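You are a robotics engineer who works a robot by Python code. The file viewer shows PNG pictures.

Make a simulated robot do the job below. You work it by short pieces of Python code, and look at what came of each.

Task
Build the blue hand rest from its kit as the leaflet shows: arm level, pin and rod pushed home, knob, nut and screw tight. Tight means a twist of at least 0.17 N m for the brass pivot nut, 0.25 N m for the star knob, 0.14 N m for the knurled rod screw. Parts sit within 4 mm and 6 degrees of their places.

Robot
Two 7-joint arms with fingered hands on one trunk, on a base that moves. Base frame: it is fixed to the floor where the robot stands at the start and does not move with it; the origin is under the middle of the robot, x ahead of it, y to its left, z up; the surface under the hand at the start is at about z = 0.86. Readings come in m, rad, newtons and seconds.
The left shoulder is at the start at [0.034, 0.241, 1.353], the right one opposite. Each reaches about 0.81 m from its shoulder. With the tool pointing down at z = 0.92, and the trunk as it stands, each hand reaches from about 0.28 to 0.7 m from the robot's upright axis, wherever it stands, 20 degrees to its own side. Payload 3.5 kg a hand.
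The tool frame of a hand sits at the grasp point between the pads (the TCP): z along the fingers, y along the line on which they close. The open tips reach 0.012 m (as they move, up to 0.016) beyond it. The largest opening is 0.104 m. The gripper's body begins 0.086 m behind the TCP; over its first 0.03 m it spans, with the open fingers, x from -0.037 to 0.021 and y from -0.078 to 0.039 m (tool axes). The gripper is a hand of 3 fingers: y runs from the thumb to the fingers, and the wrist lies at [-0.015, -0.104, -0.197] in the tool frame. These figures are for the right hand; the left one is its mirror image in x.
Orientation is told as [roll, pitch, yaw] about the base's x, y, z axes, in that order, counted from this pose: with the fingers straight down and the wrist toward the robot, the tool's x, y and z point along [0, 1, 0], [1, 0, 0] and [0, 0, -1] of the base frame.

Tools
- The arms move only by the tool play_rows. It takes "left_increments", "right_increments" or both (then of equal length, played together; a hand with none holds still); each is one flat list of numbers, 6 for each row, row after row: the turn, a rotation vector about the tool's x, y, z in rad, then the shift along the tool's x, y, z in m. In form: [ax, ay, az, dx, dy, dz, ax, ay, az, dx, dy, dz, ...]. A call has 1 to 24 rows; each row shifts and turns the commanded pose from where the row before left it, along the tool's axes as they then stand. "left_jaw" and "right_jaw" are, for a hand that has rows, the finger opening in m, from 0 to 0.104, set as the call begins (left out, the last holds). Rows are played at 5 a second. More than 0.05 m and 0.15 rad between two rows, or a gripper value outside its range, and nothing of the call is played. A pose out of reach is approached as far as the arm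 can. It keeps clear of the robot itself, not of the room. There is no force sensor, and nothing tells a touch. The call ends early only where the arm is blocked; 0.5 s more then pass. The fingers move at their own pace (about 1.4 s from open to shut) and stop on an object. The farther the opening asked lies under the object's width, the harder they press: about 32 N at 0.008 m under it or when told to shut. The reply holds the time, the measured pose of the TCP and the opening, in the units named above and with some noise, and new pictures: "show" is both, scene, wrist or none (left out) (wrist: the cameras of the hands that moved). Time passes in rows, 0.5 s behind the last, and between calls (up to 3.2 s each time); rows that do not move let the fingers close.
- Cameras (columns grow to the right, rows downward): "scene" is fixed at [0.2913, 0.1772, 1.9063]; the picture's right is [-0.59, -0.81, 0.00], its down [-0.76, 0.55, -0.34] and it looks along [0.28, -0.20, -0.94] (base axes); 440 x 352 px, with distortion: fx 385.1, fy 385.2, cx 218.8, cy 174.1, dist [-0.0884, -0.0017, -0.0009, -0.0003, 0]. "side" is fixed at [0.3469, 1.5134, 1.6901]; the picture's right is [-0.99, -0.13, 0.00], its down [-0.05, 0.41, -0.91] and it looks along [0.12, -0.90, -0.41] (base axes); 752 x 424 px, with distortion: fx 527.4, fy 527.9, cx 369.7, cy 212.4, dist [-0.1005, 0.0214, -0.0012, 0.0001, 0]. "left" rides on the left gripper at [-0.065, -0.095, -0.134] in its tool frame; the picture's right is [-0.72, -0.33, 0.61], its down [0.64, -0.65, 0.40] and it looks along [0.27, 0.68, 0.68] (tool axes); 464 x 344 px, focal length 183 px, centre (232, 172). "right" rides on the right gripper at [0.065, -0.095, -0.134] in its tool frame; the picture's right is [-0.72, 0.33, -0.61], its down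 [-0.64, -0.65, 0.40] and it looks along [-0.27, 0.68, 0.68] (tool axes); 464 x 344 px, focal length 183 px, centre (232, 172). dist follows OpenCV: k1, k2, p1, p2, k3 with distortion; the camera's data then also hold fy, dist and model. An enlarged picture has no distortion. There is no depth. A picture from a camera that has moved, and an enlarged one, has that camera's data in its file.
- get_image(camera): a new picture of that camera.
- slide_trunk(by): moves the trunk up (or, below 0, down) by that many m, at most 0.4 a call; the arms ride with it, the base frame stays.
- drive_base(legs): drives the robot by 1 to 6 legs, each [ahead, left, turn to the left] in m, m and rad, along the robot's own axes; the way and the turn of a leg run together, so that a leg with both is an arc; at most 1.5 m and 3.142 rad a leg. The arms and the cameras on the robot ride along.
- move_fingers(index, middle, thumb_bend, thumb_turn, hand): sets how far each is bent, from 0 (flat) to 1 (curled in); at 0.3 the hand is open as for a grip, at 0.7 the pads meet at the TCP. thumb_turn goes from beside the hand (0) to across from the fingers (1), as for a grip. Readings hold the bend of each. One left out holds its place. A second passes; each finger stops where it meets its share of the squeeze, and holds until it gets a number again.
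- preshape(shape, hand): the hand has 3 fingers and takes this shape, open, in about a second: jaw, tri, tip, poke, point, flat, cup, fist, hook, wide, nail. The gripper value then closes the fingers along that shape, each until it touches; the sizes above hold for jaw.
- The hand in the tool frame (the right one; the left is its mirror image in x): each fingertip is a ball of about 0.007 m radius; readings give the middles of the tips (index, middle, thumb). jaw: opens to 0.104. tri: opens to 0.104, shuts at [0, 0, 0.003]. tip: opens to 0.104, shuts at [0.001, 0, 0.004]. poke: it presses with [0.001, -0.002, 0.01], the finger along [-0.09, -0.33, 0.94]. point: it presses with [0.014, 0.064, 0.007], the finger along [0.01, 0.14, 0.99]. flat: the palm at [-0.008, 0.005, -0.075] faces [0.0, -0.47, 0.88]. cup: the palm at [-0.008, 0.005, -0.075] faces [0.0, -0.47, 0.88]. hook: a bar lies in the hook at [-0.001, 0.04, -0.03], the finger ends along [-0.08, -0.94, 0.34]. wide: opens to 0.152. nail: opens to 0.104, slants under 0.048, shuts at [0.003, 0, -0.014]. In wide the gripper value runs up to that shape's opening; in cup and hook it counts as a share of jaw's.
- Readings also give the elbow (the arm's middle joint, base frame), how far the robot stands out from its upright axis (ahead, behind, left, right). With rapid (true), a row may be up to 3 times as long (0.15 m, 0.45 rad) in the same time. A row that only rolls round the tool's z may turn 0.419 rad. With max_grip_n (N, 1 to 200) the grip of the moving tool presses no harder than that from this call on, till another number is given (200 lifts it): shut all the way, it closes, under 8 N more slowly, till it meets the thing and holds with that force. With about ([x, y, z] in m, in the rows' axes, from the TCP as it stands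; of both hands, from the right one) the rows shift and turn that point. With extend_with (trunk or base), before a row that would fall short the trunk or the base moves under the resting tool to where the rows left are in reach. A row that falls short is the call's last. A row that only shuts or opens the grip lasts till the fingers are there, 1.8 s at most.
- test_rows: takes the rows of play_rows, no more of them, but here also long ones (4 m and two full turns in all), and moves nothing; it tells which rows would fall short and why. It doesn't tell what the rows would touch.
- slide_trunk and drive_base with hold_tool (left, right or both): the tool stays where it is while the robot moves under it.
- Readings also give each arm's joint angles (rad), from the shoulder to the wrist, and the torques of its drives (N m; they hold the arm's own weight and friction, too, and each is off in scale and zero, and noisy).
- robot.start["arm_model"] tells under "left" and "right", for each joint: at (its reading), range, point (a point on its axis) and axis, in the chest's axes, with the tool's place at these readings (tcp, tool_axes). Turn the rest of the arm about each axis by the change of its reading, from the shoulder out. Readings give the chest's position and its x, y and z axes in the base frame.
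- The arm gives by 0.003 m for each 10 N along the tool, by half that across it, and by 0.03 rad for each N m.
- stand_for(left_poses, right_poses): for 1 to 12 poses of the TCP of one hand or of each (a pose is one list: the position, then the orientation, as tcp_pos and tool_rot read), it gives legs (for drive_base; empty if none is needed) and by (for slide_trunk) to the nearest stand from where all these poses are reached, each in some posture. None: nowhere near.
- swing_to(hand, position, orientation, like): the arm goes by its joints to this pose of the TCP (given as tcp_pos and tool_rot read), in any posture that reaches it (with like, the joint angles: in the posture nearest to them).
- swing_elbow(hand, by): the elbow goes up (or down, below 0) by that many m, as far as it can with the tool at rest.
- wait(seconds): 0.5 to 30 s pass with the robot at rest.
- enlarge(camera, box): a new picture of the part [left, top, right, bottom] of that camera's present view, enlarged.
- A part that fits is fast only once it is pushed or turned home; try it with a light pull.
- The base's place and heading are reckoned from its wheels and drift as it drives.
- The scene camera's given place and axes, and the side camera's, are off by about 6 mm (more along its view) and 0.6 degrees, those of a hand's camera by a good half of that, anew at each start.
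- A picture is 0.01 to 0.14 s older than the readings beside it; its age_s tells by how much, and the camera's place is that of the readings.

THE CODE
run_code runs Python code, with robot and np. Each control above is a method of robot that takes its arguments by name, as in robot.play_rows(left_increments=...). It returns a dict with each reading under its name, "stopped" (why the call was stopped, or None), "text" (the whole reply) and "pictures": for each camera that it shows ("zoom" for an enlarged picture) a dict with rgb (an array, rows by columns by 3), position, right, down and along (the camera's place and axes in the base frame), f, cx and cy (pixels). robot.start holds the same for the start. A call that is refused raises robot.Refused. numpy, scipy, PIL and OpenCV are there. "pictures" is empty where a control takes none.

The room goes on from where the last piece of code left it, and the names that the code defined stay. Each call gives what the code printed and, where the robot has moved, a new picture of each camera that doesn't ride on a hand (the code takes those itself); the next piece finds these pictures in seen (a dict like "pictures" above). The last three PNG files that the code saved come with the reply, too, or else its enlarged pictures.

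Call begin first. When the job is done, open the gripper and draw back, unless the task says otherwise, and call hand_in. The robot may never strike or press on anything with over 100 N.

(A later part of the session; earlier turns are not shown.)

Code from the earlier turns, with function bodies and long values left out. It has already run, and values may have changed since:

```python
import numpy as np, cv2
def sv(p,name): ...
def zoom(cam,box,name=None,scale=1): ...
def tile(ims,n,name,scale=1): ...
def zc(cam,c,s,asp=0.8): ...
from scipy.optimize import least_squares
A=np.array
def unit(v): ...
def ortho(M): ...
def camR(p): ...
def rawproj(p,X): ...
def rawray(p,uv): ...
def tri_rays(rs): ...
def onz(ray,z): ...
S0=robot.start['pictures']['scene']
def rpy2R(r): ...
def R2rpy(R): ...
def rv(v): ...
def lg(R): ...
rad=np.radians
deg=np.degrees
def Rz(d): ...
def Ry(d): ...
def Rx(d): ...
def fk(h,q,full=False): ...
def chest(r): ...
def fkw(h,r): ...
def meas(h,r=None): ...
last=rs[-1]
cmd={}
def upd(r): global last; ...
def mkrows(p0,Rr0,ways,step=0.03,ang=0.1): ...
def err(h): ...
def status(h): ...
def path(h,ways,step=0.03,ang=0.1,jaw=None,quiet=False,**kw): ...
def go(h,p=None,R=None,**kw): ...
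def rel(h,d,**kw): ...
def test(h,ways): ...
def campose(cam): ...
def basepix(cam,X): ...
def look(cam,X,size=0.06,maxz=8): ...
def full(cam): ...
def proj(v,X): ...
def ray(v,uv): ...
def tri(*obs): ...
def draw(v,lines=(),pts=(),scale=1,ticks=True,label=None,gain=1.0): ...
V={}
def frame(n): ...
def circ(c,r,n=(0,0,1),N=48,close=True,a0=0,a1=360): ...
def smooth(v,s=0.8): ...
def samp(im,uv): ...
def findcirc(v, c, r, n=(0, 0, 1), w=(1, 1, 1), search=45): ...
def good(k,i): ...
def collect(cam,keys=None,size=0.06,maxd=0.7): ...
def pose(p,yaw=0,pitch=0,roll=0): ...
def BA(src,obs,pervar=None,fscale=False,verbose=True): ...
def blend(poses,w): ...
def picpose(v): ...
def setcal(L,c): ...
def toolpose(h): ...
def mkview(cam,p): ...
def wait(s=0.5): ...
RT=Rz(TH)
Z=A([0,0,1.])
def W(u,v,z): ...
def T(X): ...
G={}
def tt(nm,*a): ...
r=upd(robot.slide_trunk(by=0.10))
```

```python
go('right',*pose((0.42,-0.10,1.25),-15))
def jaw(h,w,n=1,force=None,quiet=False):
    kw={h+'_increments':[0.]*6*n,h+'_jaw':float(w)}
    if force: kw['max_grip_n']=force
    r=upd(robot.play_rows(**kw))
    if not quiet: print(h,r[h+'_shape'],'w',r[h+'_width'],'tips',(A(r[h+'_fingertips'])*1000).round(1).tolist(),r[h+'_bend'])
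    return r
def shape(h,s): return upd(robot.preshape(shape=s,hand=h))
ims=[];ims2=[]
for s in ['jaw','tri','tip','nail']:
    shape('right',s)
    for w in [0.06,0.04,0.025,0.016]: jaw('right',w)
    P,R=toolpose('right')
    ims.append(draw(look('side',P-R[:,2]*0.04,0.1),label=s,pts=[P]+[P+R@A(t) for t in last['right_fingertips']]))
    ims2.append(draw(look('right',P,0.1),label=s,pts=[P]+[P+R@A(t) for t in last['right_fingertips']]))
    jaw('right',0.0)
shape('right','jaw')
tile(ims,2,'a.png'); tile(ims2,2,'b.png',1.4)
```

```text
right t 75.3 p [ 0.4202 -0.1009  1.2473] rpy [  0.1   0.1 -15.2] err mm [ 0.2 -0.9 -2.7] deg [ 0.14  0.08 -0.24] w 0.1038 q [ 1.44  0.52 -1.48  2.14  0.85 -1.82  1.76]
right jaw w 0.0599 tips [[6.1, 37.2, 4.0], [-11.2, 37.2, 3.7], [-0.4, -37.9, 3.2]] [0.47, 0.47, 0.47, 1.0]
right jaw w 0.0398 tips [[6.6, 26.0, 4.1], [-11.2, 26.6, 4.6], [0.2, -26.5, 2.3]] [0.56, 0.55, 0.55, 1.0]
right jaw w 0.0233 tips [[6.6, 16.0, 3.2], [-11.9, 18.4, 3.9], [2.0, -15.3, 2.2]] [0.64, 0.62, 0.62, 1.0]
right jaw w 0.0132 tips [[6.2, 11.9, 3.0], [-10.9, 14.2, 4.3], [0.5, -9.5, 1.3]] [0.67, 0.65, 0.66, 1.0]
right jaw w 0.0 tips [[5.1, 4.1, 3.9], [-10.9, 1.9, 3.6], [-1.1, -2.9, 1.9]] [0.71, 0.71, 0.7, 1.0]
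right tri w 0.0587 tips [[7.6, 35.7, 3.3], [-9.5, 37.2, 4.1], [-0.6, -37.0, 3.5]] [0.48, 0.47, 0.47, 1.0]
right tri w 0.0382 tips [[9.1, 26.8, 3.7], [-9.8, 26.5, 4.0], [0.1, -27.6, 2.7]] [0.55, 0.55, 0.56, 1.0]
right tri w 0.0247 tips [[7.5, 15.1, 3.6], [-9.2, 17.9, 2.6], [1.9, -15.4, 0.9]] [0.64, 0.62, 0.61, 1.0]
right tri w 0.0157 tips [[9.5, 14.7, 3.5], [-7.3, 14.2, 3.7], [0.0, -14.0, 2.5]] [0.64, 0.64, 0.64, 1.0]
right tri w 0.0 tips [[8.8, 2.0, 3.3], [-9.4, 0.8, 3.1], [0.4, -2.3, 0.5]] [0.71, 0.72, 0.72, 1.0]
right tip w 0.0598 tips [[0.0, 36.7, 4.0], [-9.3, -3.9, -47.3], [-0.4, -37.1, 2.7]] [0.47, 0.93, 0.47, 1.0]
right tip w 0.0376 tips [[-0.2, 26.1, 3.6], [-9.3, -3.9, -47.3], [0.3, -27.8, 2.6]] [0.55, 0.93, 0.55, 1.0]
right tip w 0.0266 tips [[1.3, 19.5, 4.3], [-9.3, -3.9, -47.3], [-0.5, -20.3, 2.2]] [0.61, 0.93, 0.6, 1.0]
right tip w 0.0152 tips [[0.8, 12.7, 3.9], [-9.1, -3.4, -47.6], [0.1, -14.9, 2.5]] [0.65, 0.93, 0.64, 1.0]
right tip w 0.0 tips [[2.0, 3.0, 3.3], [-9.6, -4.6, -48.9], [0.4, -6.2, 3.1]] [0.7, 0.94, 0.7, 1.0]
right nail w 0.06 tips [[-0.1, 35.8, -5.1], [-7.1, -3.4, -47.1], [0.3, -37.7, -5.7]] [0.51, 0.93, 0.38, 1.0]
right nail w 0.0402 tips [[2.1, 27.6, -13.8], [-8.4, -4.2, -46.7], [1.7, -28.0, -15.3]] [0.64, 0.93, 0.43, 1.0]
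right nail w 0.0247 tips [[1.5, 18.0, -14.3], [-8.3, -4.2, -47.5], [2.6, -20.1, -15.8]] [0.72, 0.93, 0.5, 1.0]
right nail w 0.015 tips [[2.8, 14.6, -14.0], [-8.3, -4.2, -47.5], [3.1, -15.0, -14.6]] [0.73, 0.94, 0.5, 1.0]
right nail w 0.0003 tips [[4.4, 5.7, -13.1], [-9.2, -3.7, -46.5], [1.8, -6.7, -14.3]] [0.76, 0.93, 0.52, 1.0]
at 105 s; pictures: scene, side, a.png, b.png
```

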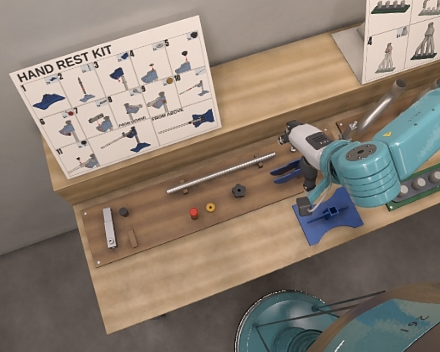

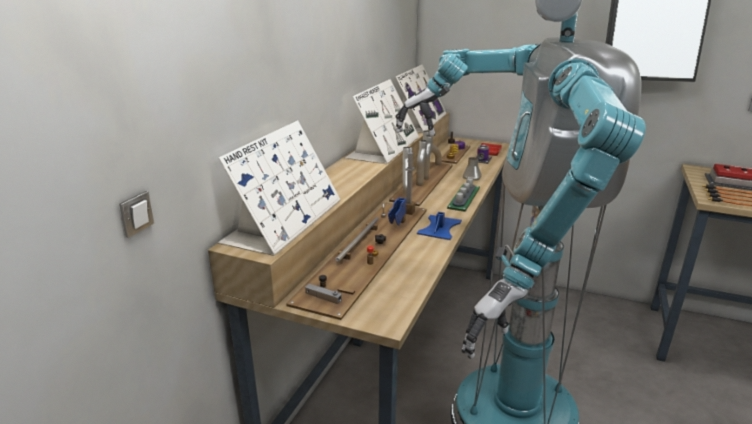

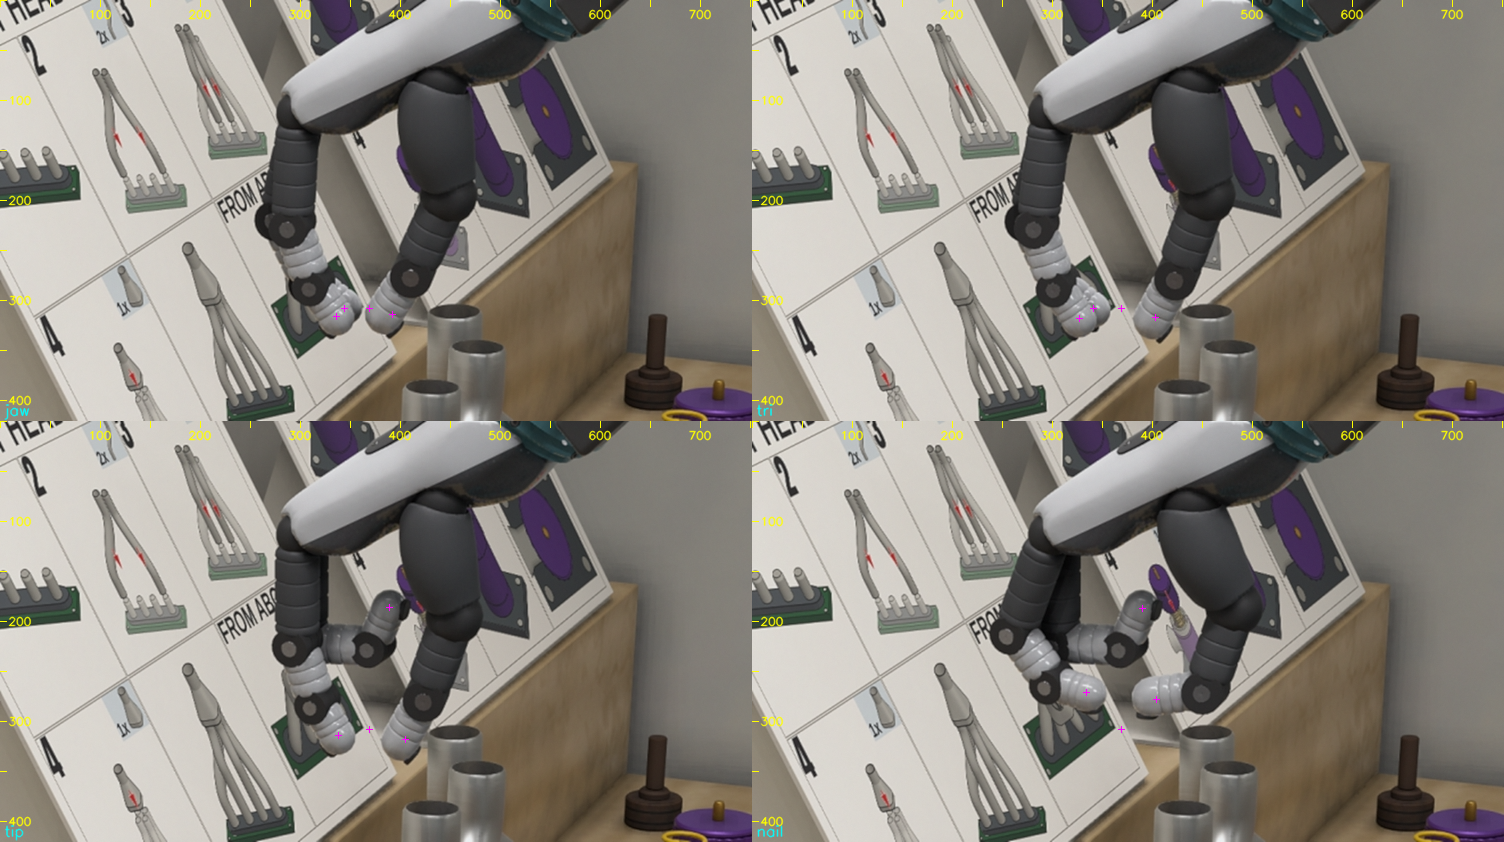

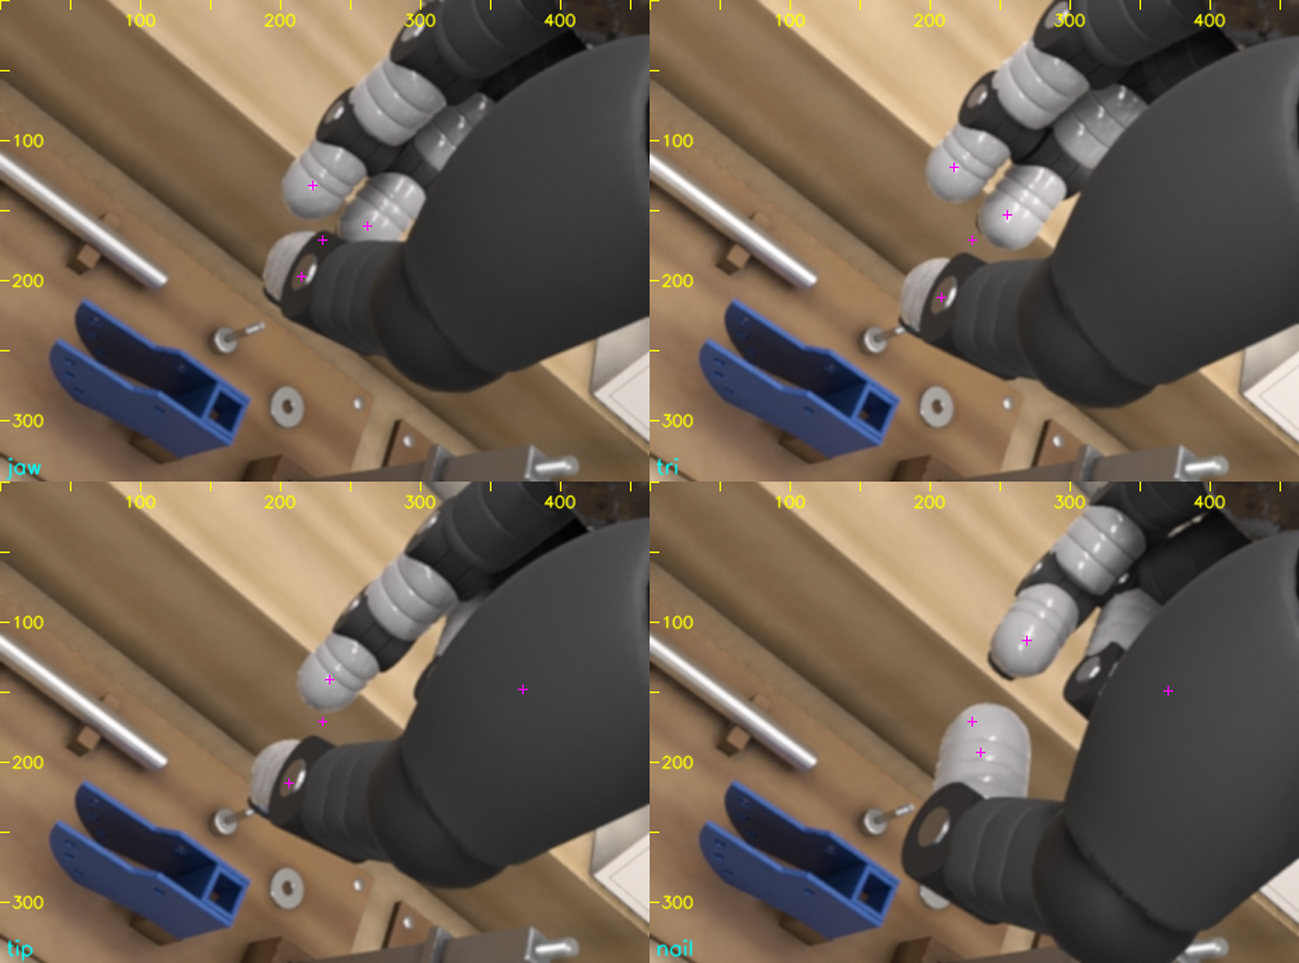

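```python
def TR(yaw=0,pitch=0,roll=0): return RT@rpy2R(rad([roll,pitch,yaw]))
def est(h): return blend([meas(h),fkw(h,last)],(2,1.5))
def settle(h,p,R,n=2,tol=0.0009,gain=0.8,quiet=False):
    for i in range(n):
        P,Q=est(h); dp=p-P; dr=lg(R@Q.T)
        if np.linalg.norm(dp)<tol and np.linalg.norm(dr)<0.004: break
        go(h,cmd[h][0]+gain*dp,rv(gain*dr)@cmd[h][1],quiet=True)
    P,Q=est(h)
    if not quiet: print(h,'at',T(P).round(4),'off mm',(T(P-p)*1000).round(1),'deg',deg(T(lg(Q@R.T))).round(2),'q',A(last[h+'_joint angles']).round(2))
def goto(h,p,R,n=2,**kw):
    go(h,p,R,quiet=True,**kw); settle(h,A(p),R,n)
Rp=TR(0,0,45); pg=W(0.5173,-0.209,1.005)-Rp[:,2]*0.003
ps=W(0.375,-0.1445,1.005)-Rp[:,2]*0.003
ways=[(W(0.46,-0.20,1.25),Rp),(pg-Rp[:,2]*0.06+Z*0.12,Rp),(pg-Rp[:,2]*0.06,Rp),(pg,Rp),(pg+Z*0.07,Rp),(ps+Z*0.07,Rp),(ps,Rp)]
print(test('right',ways))
print(T(tri((G['ptop2','side'],(332,124)),(G['ptop2','side'],(332,124)))[0]) if 0 else '')
for uv in [(386,88),(425,72)]: print(T(onz(rawray(S0,uv),1.07)))
s=full('scene'); 
v1=look('scene',W(0.55,-0.36,1.0),0.25); v2=look('side',W(0.55,-0.36,1.0),0.25)
tile([draw(v1),draw(v2)],2,'a.png')
```

```text
every row is in reach
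right fingertips at the last pose, as now bent (base frame): [[0.381, -0.249, 1.008], [0.379, -0.26, 0.995], [0.267, -0.223, 1.005]]

[ 0.5903 -0.3494  1.07  ]
[ 0.5979 -0.4777  1.07  ]
at 107 s; pictures: scene, side, a.png
```

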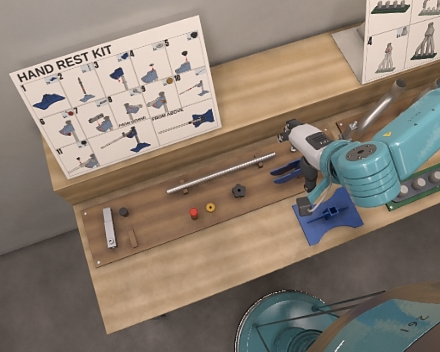

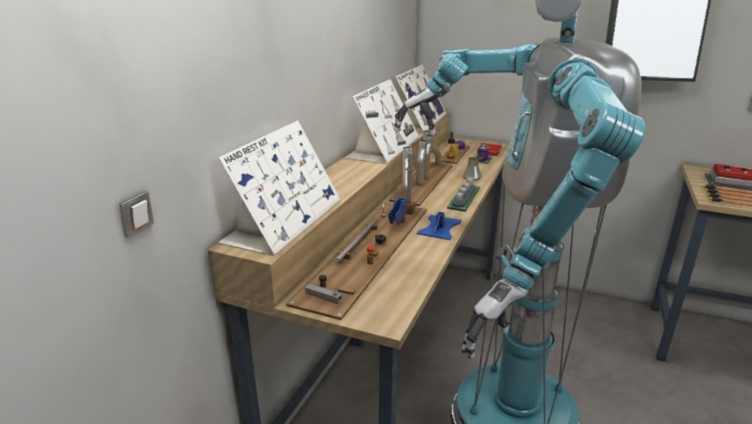

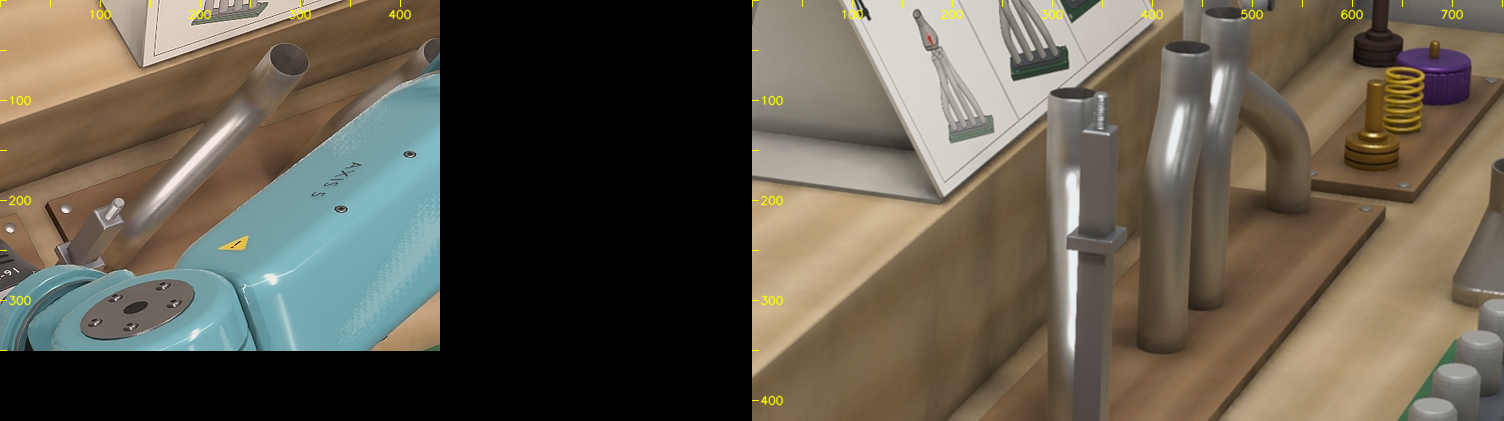

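```python
tt('pipe1',(v1,(289,60)),(v2,(320,94)))
shape('right','tri'); jaw('right',0.06)
path('right',[(W(0.5173,-0.20,1.22),Rp)]); 
goto('right',pg+Z*0.14,Rp)
def box(c,size,R=None):
    R=RT if R is None else R; s=A(size)/2
    P=lambda a,b,cc:A(c)+R@(s*[a,b,cc])
    sq=[(-1,-1),(1,-1),(1,1),(-1,1),(-1,-1)]
    return [A([P(a,b,z) for a,b in sq]) for z in(-1,1)]+[A([P(a,b,-1),P(a,b,1)]) for a,b in sq[:4]]
def tips(h):
    P,R=toolpose(h); return [P+R@A(t) for t in last[h+'_fingertips']]
def views(X,size,cams,name='a.png',lines=(),pts=(),n=None,scale=1,gain=1.0,maxz=8):
    vs={c:look(c,X,size,maxz) for c in cams}; vs={c:v for c,v in vs.items() if v}
    show(vs,name,lines,pts,n,scale,gain); return vs
def show(vs,name='a.png',lines=(),pts=(),n=None,scale=1,gain=1.0):
    ims=[]
    for c,v in vs.items():
        im=draw(v,lines,pts,scale=scale,label=c,gain=gain); ims.append(im)
    n=n or len(ims); rows=[]
    for i in range(0,len(ims),n):
        rr=ims[i:i+n]; H=max(x.shape[0] for x in rr)
        rows.append(np.concatenate([np.pad(x,((0,H-x.shape[0]),(0,0),(0,0))) for x in rr],1))
    Wd=max(x.shape[1] for x in rows)
    sv(np.concatenate([np.pad(x,((0,0),(0,Wd-x.shape[1]),(0,0))) for x in rows],0),name)
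    print('x offsets',np.cumsum([0]+[x.shape[1] for x in ims[:n-1]]).tolist())
vs=views(W(0.5173,-0.209,1.11),0.13,['scene','right','side'],lines=box(W(0.5173,-0.209,1.0695),(0.016,0.016,0.059)),pts=tips('right'))
```

```text
pipe1 [ 0.6063 -0.4271  1.0458] [0.9, 0.9]
right tri w 0.0609 tips [[7.9, 36.5, 3.7], [-8.4, 36.1, 4.0], [-0.3, -38.3, 3.0]] [0.47, 0.47, 0.47, 0.99]
right t 113.8 p [ 0.4487 -0.3292  1.2187] rpy [ 45.3   0.  -15.2] err mm [ 1.2 -1.6 -1.3] deg [ 0.25 -0.07 -0.11] w 0.0609 q [ 1.05  1.52 -1.41  1.97  1.44 -0.26  0.98]
right at [ 0.5162 -0.2103  1.148 ] off mm [-1.1  0.8  0.9] deg [-0.07  0.06  0.23] q [ 0.9   1.44 -1.46  1.83  1.7  -0.09  0.62]
x offsets [0, 440, 904]
at 116 s; pictures: scene, side, a.png
```

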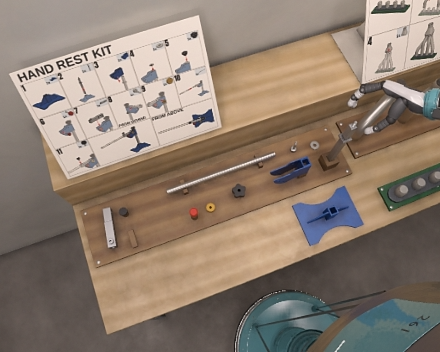

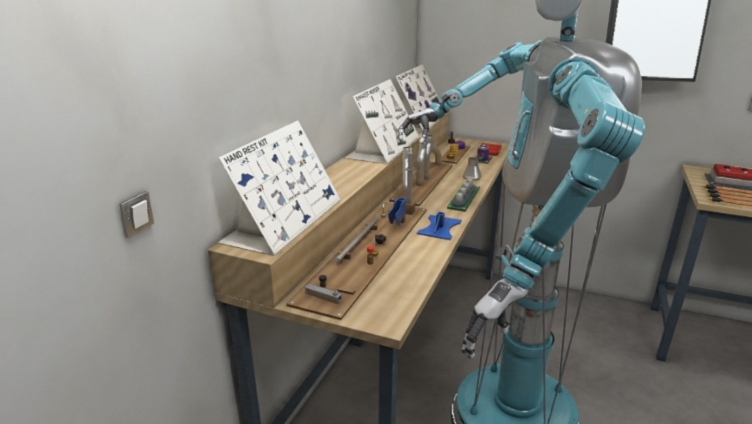

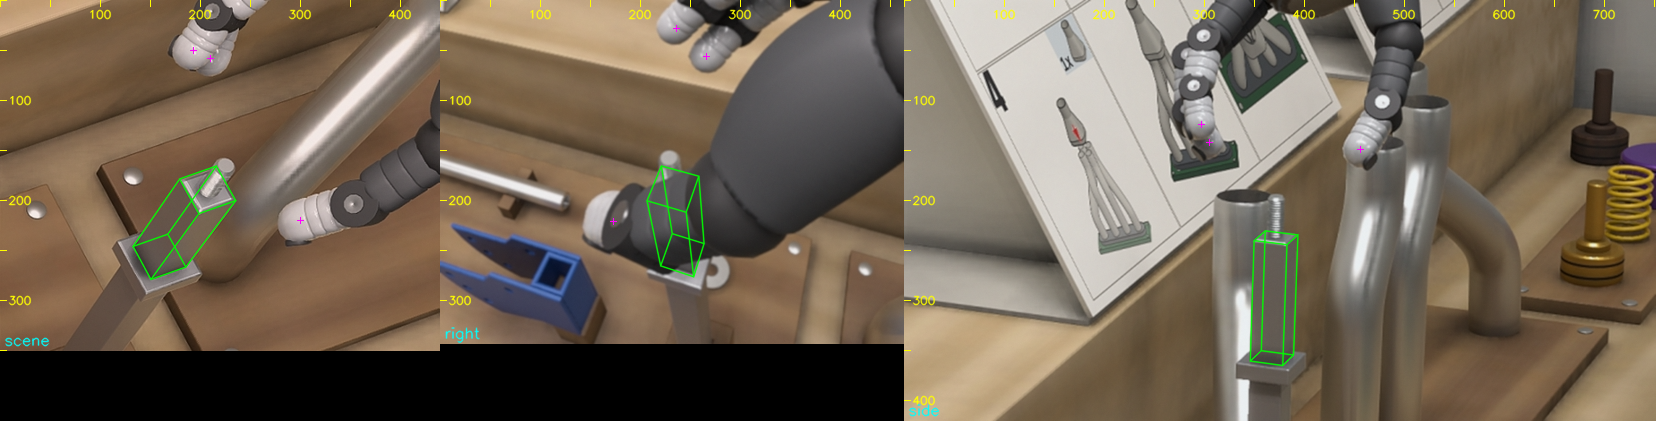

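```python
goto('right',pg,Rp,step=0.015); jaw('right',0.034)
def postlines(c,R=None):
    # c: middle of the post's lower end
    R=RT if R is None else R
    return box(c+R[:,2]*0.1195,(0.016,0.016,0.239),R)+box(c+R[:,2]*0.176,(0.026,0.026,0.008),R)
pb=W(0.5173,-0.209,0.860)
vs=views(pg,0.08,['scene','right','side'],lines=postlines(pb),pts=tips('right'))
print([T(t).round(4) for t in tips('right')])
```

```text
right at [ 0.5181 -0.2108  1.0081] off mm [0.8 0.3 1. ] deg [0.16 0.02 0.1 ] q [ 0.16  1.01 -0.7   1.42  2.2  -0.23 -0.28]
right tri w 0.0323 tips [[9.2, 21.7, 3.9], [-9.0, 23.3, 3.0], [0.2, -21.3, 2.5]] [0.58, 0.58, 0.58, 1.0]
x offsets [0, 440, 904]
[array([ 0.5395, -0.2016,  1.0118]), array([ 0.5412, -0.2151,  0.9996]), array([ 0.4965, -0.209 ,  1.0064])]
at 121 s; pictures: scene, side, a.png
```

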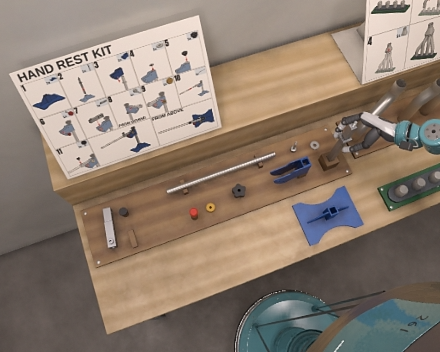

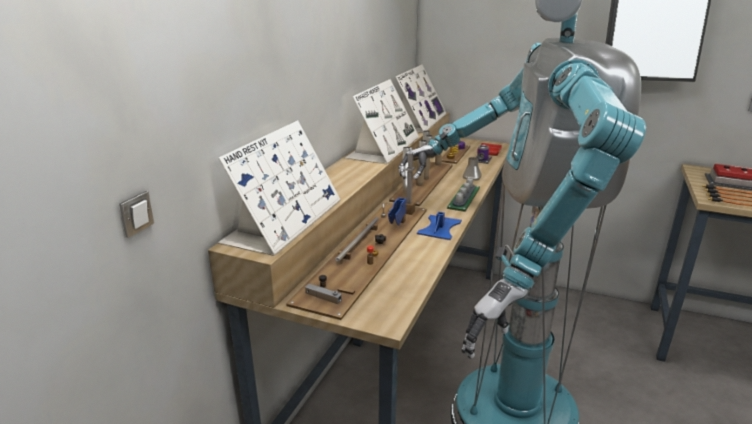

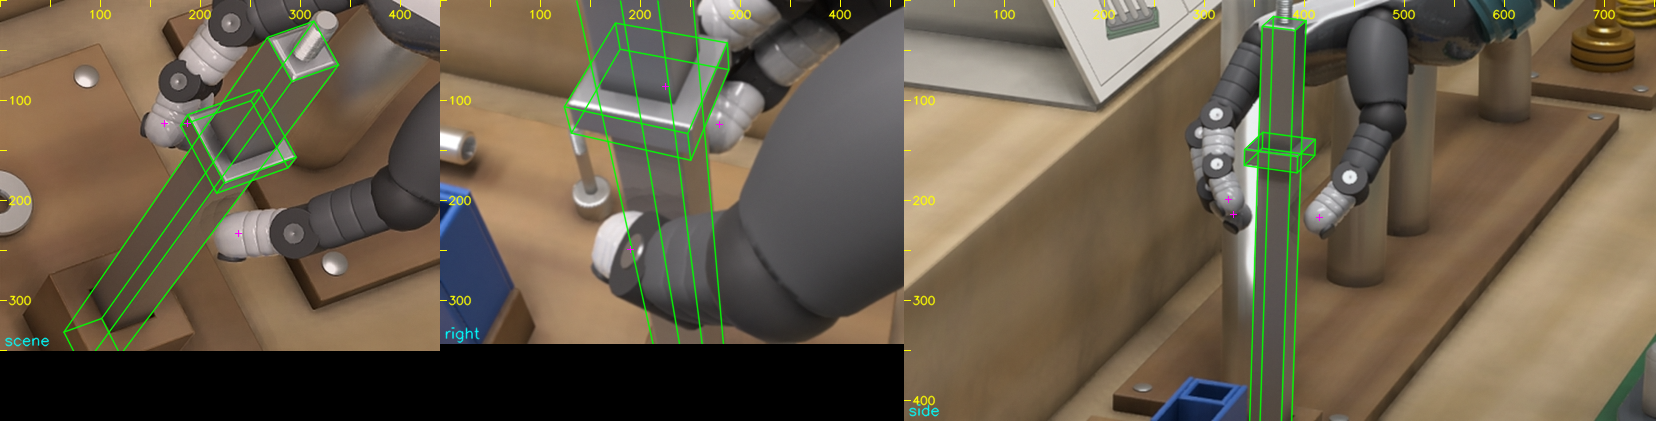

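```python
Rp=TR(0,0,55); pg=W(0.5170,-0.2092,1.005)-Rp[:,2]*0.003
goto('right',pg,Rp,step=0.015); print([T(t).round(4) for t in tips('right')])
jaw('right',0.024); print([T(t).round(4) for t in tips('right')])
jaw('right',0.0,force=25); wait(); print([T(t).round(4) for t in tips('right')]); status('right')
vs=views(pg,0.08,['scene','right','side'],lines=postlines(pb),pts=tips('right'))
```

```text
right at [ 0.5171 -0.211   1.0064] off mm [ 0.1  0.6 -0.3] deg [-0.09 -0.    0.16] q [ 0.05  0.84 -0.41  1.25  2.34 -0.49 -0.52]
[array([ 0.5415, -0.2034,  1.0119]), array([ 0.5409, -0.213 ,  0.9974]), array([ 0.4923, -0.2078,  1.0044])]
right tri w 0.0243 tips [[8.6, 19.1, 4.1], [-8.6, 17.1, 4.0], [-0.2, -19.3, 2.6]] [0.61, 0.61, 0.6, 1.0]
[array([ 0.5363, -0.2029,  1.0112]), array([ 0.5343, -0.2128,  0.9972]), array([ 0.4979, -0.2092,  1.0048])]
right tri w 0.0142 tips [[8.2, 14.4, 3.3], [-8.0, 12.8, 4.2], [-0.4, -12.8, 1.9]] [0.66, 0.65, 0.65, 1.0]
[array([ 0.5303, -0.2029,  1.0106]), array([ 0.5302, -0.2122,  0.9976]), array([ 0.5046, -0.2098,  1.005 ])]
right t 125.5 p [ 0.4446 -0.3376  1.0061] rpy [ 54.9  -0.1 -15. ] err mm [-0.4  1.5 -1.1] deg [-0.13  0.03 -0.09] w 0.0139 q [ 0.05  0.84 -0.4   1.25  2.34 -0.49 -0.52]
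x offsets [0, 440, 904]
at 125 s; pictures: scene, side, a.png
```

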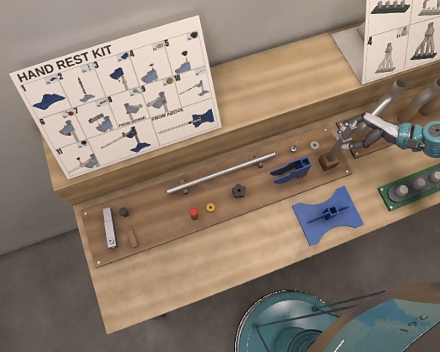

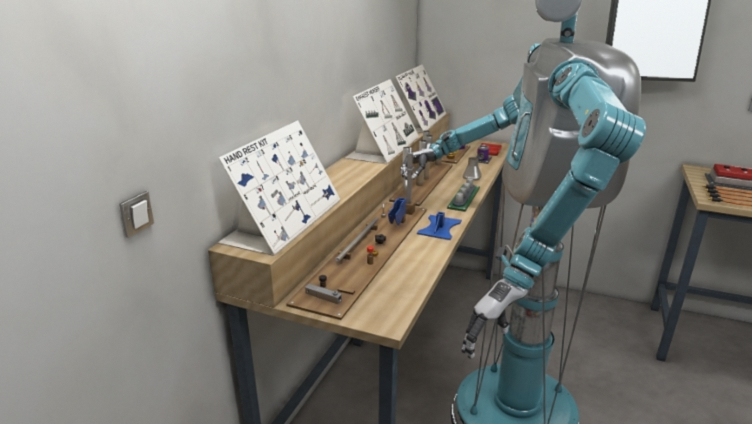

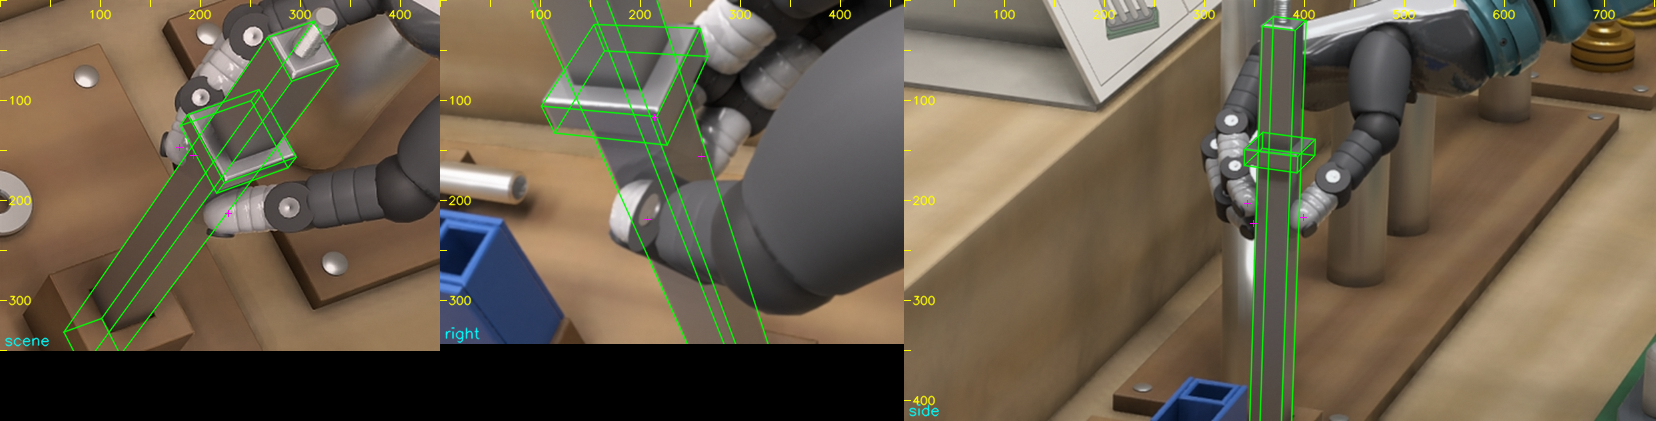

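```python
def tq(h): return A(last[h+'_joint torques'])
P0,Q0=toolpose('right'); post_in=(Q0.T@(pb-P0),Q0.T@RT)
def inhand(h,x):
    P,Q=toolpose(h); return P+Q@x[0],Q@x[1]
print(tq('right'))
rel('right',Z*0.015,step=0.004); print(tq('right'))
rel('right',Z*0.06,step=0.006); print(tq('right'))
c,R=inhand('right',post_in)
vs=views(c+Z*0.01,0.07,['scene','right','side'],lines=postlines(c,R))
vs2=views(c+Z*0.2,0.1,['scene','right','side'],'b.png',lines=postlines(c,R)); jaw('right',0)
```

```text
[ 6.88  9.06  4.55  3.16  0.51 -0.08  0.05]
right t 126.7 p [ 0.4467 -0.3403  1.0197] rpy [ 54.7   0.  -15. ] err mm [ 1.7 -1.2 -2.5] deg [-0.27  0.19 -0.03] w 0.0134 q [ 0.04  0.88 -0.41  1.31  2.33 -0.46 -0.47]
[ 8.25  9.2   6.27  4.19  1.06 -0.25  0.14]
right t 129.1 p [ 0.4443 -0.3381  1.0804] rpy [ 54.7   0.  -15.1] err mm [-0.7  1.  -1.8] deg [-0.27  0.19 -0.15] w 0.0133 q [ 0.    1.08 -0.44  1.55  2.32 -0.34 -0.26]
[ 8.05 10.15  7.34  3.9   0.84  0.3   0.17]
x offsets [0, 440, 904]
x offsets [0, 440, 904]
right tri w 0.0133 tips [[8.0, 12.9, 4.3], [-8.0, 12.8, 4.2], [-0.4, -12.8, 1.9]] [0.66, 0.65, 0.65, 1.0]
at 129 s; pictures: scene, side, a.png, b.png
```

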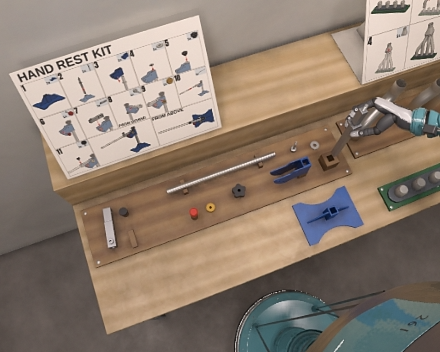

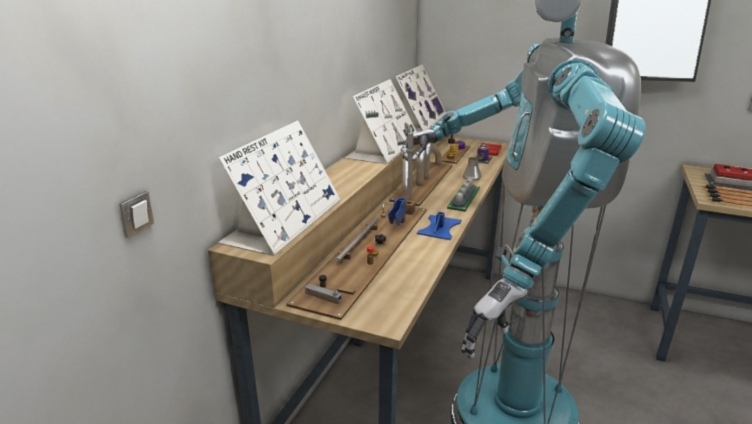

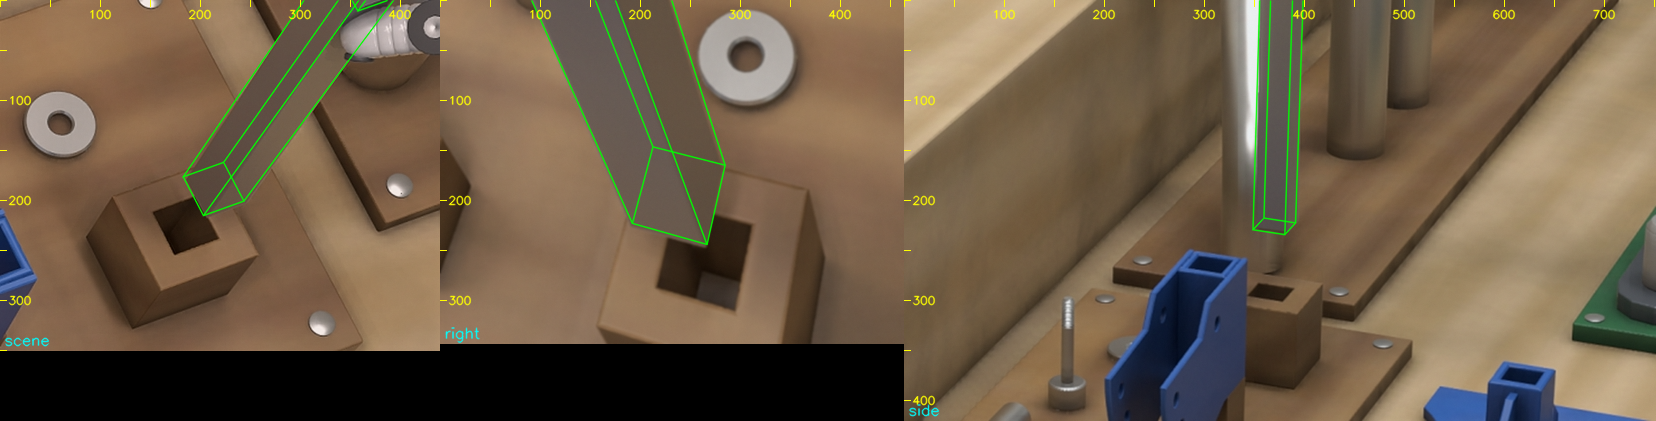

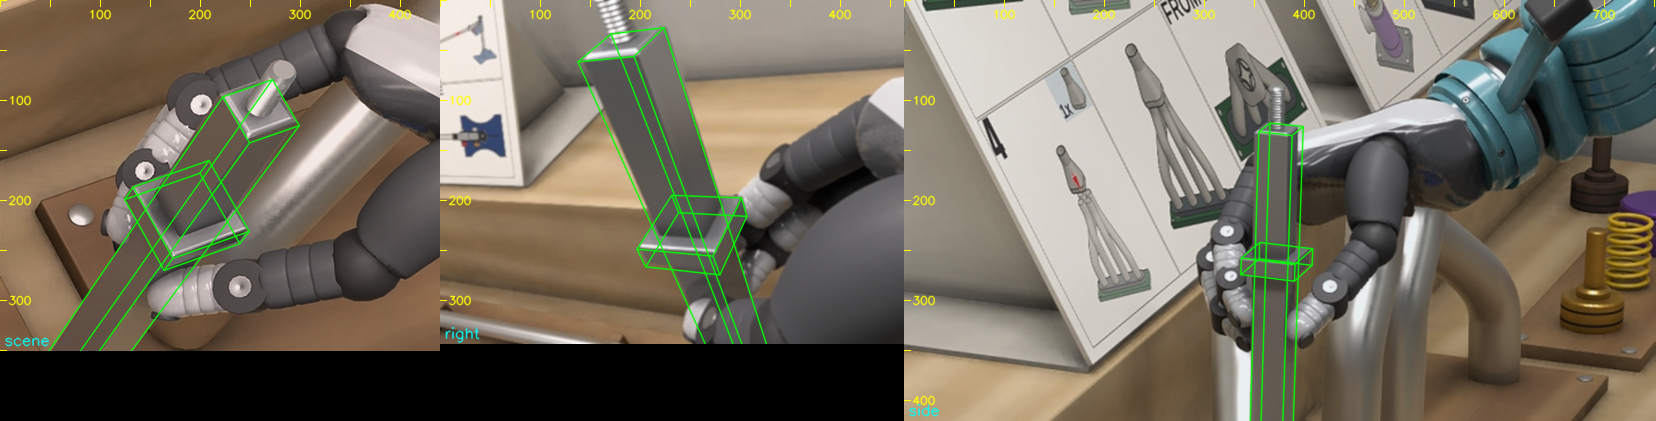

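```python
def tool_for(x,c,R):
    Q=R@x[1].T; return c-Q@x[0],Q
SK=W(0.3751,-0.1444,0.9082)
path('right',[tool_for(post_in,W(0.42,-0.2,0.94),RT),tool_for(post_in,SK+Z*0.03,RT)],step=0.015)
goto('right',*tool_for(post_in,SK+Z*0.008,RT),step=0.008); wait()
c,R=inhand('right',post_in); print(T(c-SK)*1000)
def sq(c,s,R=None): return box(c,(s,s,0),R)[0]
RED=(255,60,60); YEL=(255,255,0)
vs=views(SK+Z*0.005,0.045,['scene','right','side'],lines=postlines(c,R)+[(sq(SK,0.0245),RED),(sq(SK,0.017),RED)],maxz=12,scale=1.2)
show(vs,'b.png',scale=1.2,gain=1.3)
```

```text
right t 132.3 p [ 0.3222 -0.2375  1.0828] rpy [ 54.7  -0.1 -15.1] err mm [-2.   1.5 -1.9] deg [-0.16  0.08 -0.11] w 0.0134 q [-0.52  1.15 -0.32  2.09  2.34  0.11 -0.39]
right at [ 0.3744 -0.1467  1.0631] off mm [-0.8 -0.2  0.4] deg [-0.07  0.04  0.07] q [-0.48  1.08 -0.34  2.02  2.3   0.06 -0.4 ]
[-0.8091 -0.2812  8.5039]
x offsets [0, 528, 1085]
x offsets [0, 528, 1085]
at 134 s; pictures: scene, side, a.png, b.png
```

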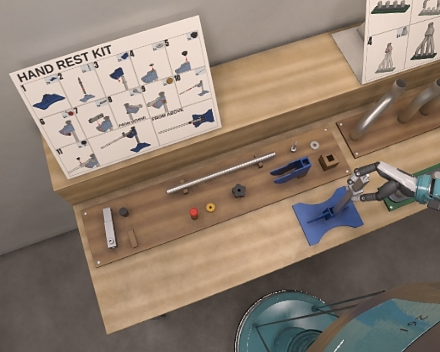

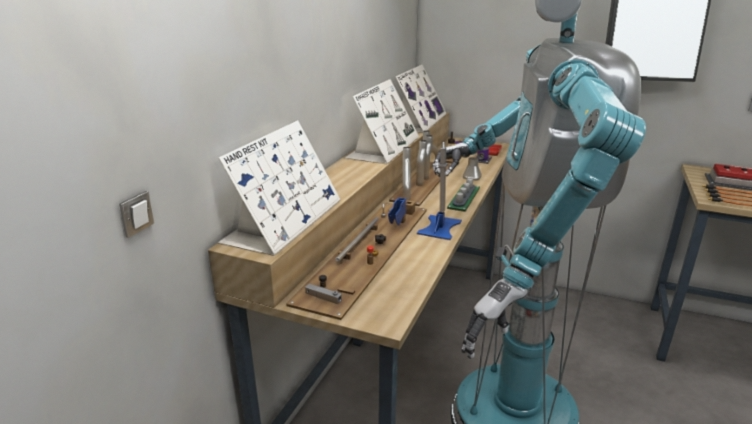

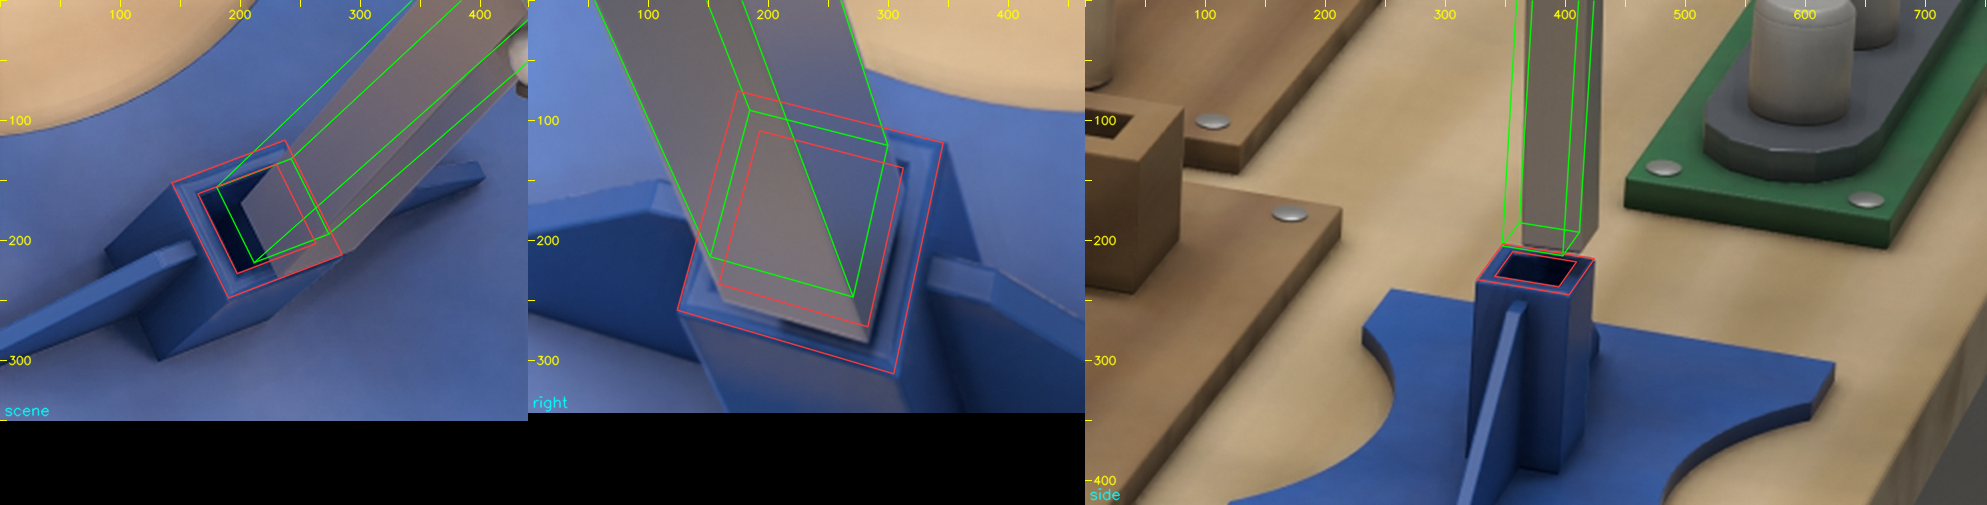

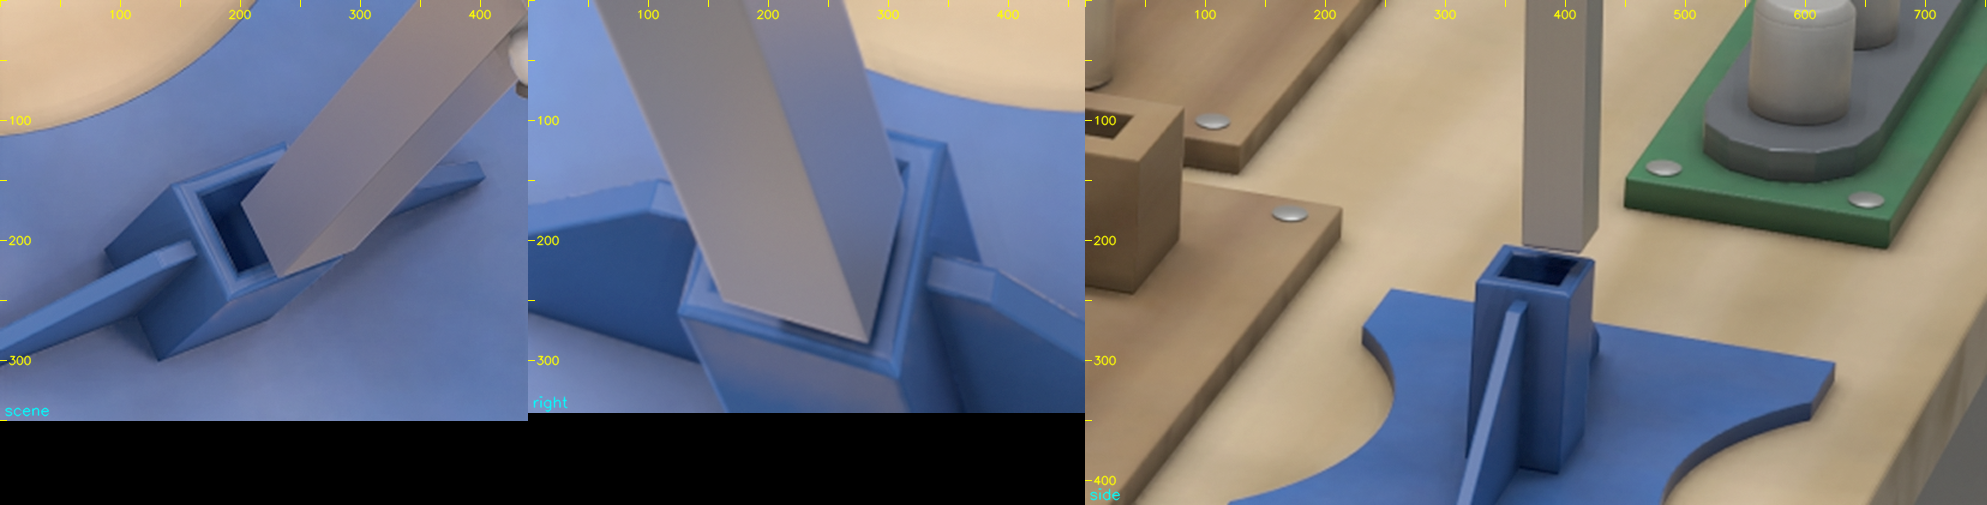

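```python
LAY={}
def show(vs,name='a.png',lines=(),pts=(),n=None,scale=1,gain=1.0):
    ims=[draw(v,lines,pts,scale=scale,label=c,gain=gain,ticks=False) for c,v in vs.items()]; vl=list(vs.values())
    n=n or len(ims); lay=[]; y=0; Wd=0
    for i in range(0,len(ims),n):
        x=0
        for im,v in zip(ims[i:i+n],vl[i:i+n]): lay.append((x,y,im.shape[1],im.shape[0],v,scale)); x+=im.shape[1]
        y+=max(im.shape[0] for im in ims[i:i+n]); Wd=max(Wd,x)
    o=np.zeros((y,Wd,3),np.uint8)
    for (x,y_,w,h,v,s),im in zip(lay,ims): o[y_:y_+h,x:x+w]=im
    for x in range(0,Wd,50):
        cv2.line(o,(x,0),(x,5),(255,255,0),1)
        if x%100==0 and x: cv2.putText(o,str(x),(x-12,17),0,0.36,(255,255,0),1,cv2.LINE_AA)
    for yy in range(0,o.shape[0],50):
        cv2.line(o,(0,yy),(5,yy),(255,255,0),1)
        if yy%100==0 and yy: cv2.putText(o,str(yy),(7,yy+4),0,0.36,(255,255,0),1,cv2.LINE_AA)
    LAY[name[0]]=lay; sv(o,name)
def px(nm,x,y):
    for x0,y0,w,h,v,s in LAY[nm]:
        if x0<=x<x0+w and y0<=y<y0+h: return v,A([(x-x0+0.5)/s,(y-y0+0.5)/s])
def tp(nm,*xy,label=''):
    X,e=tri(*[px(nm,*p) for p in xy]); print(label,T(X).round(4),e); return X
def fitpts(c,R,obs,sp=0.02,sr=0.2,verbose=True):
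    # obs: (part point or (p0,p1) line, (view,uv))
    def res(x,det=False):
        cc=c+x[:3]*1e-3; RR=rv(x[3:]*1e-3)@R; out=[]
        for m,(v,uv) in obs:
            m=A(m,float); X=cc+m@RR.T; q=proj(v,X); d=((X.mean(0) if m.ndim==2 else X)-v['o'])@v['R'][:,2]/v['f']*1000
            if m.ndim==2: t=unit(q[1]-q[0]); out.append([(t[0]*(uv-q[0])[1]-t[1]*(uv-q[0])[0])*d])
            else: out.append((q-uv)*d)
        if det: return [np.round(o,1).tolist() for o in out]
        return np.r_[np.concatenate(out)/0.4,x[:3]*1e-3/sp,x[3:]*1e-3/A(sr)]
    x=least_squares(res,np.zeros(6),loss='soft_l1').x
    cc=c+x[:3]*1e-3; RR=rv(x[3:]*1e-3)@R
    if verbose: print('fit at',T(cc).round(4),'moved mm',T(x[:3]).round(1),'turned deg',deg(T(x[3:])*1e-3).round(2),'res',res(x,True))
    return cc,RR
show(vs,'b.png',scale=1.2,gain=1.3)
ob=[((.008,.008,0),px('b',241,203)),((-.008,.008,0),px('b',279,278)),((-.008,-.008,0),px('b',352,251)),((-.008,.008,0),px('b',722,300)),((-.008,-.008,0),px('b',868,342)),((.008,-.008,0),px('b',904,186)),((.008,.008,0),px('b',1523,244)),((-.008,.008,0),px('b',1581,250)),((-.008,-.008,0),px('b',1598,227))]
c1,R1=fitpts(c,R,ob,sr=0.02)
vs2=views(c+Z*0.215,0.09,['scene','right','side'],'a.png',scale=1.2)
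```

```text
fit at [ 0.3699 -0.1474  0.9175] moved mm [-4.4 -2.7  0.8] turned deg [-0.13  0.63  0.28] res [[-0.2, -0.3], [-0.1, -0.2], [0.2, -0.6], [-0.1, 0.3], [-0.1, 0.2], [-0.3, 0.2], [-0.4, -0.6], [0.3, 0.2], [0.1, 0.1]]
at 134 s; pictures: b.png, a.png
```

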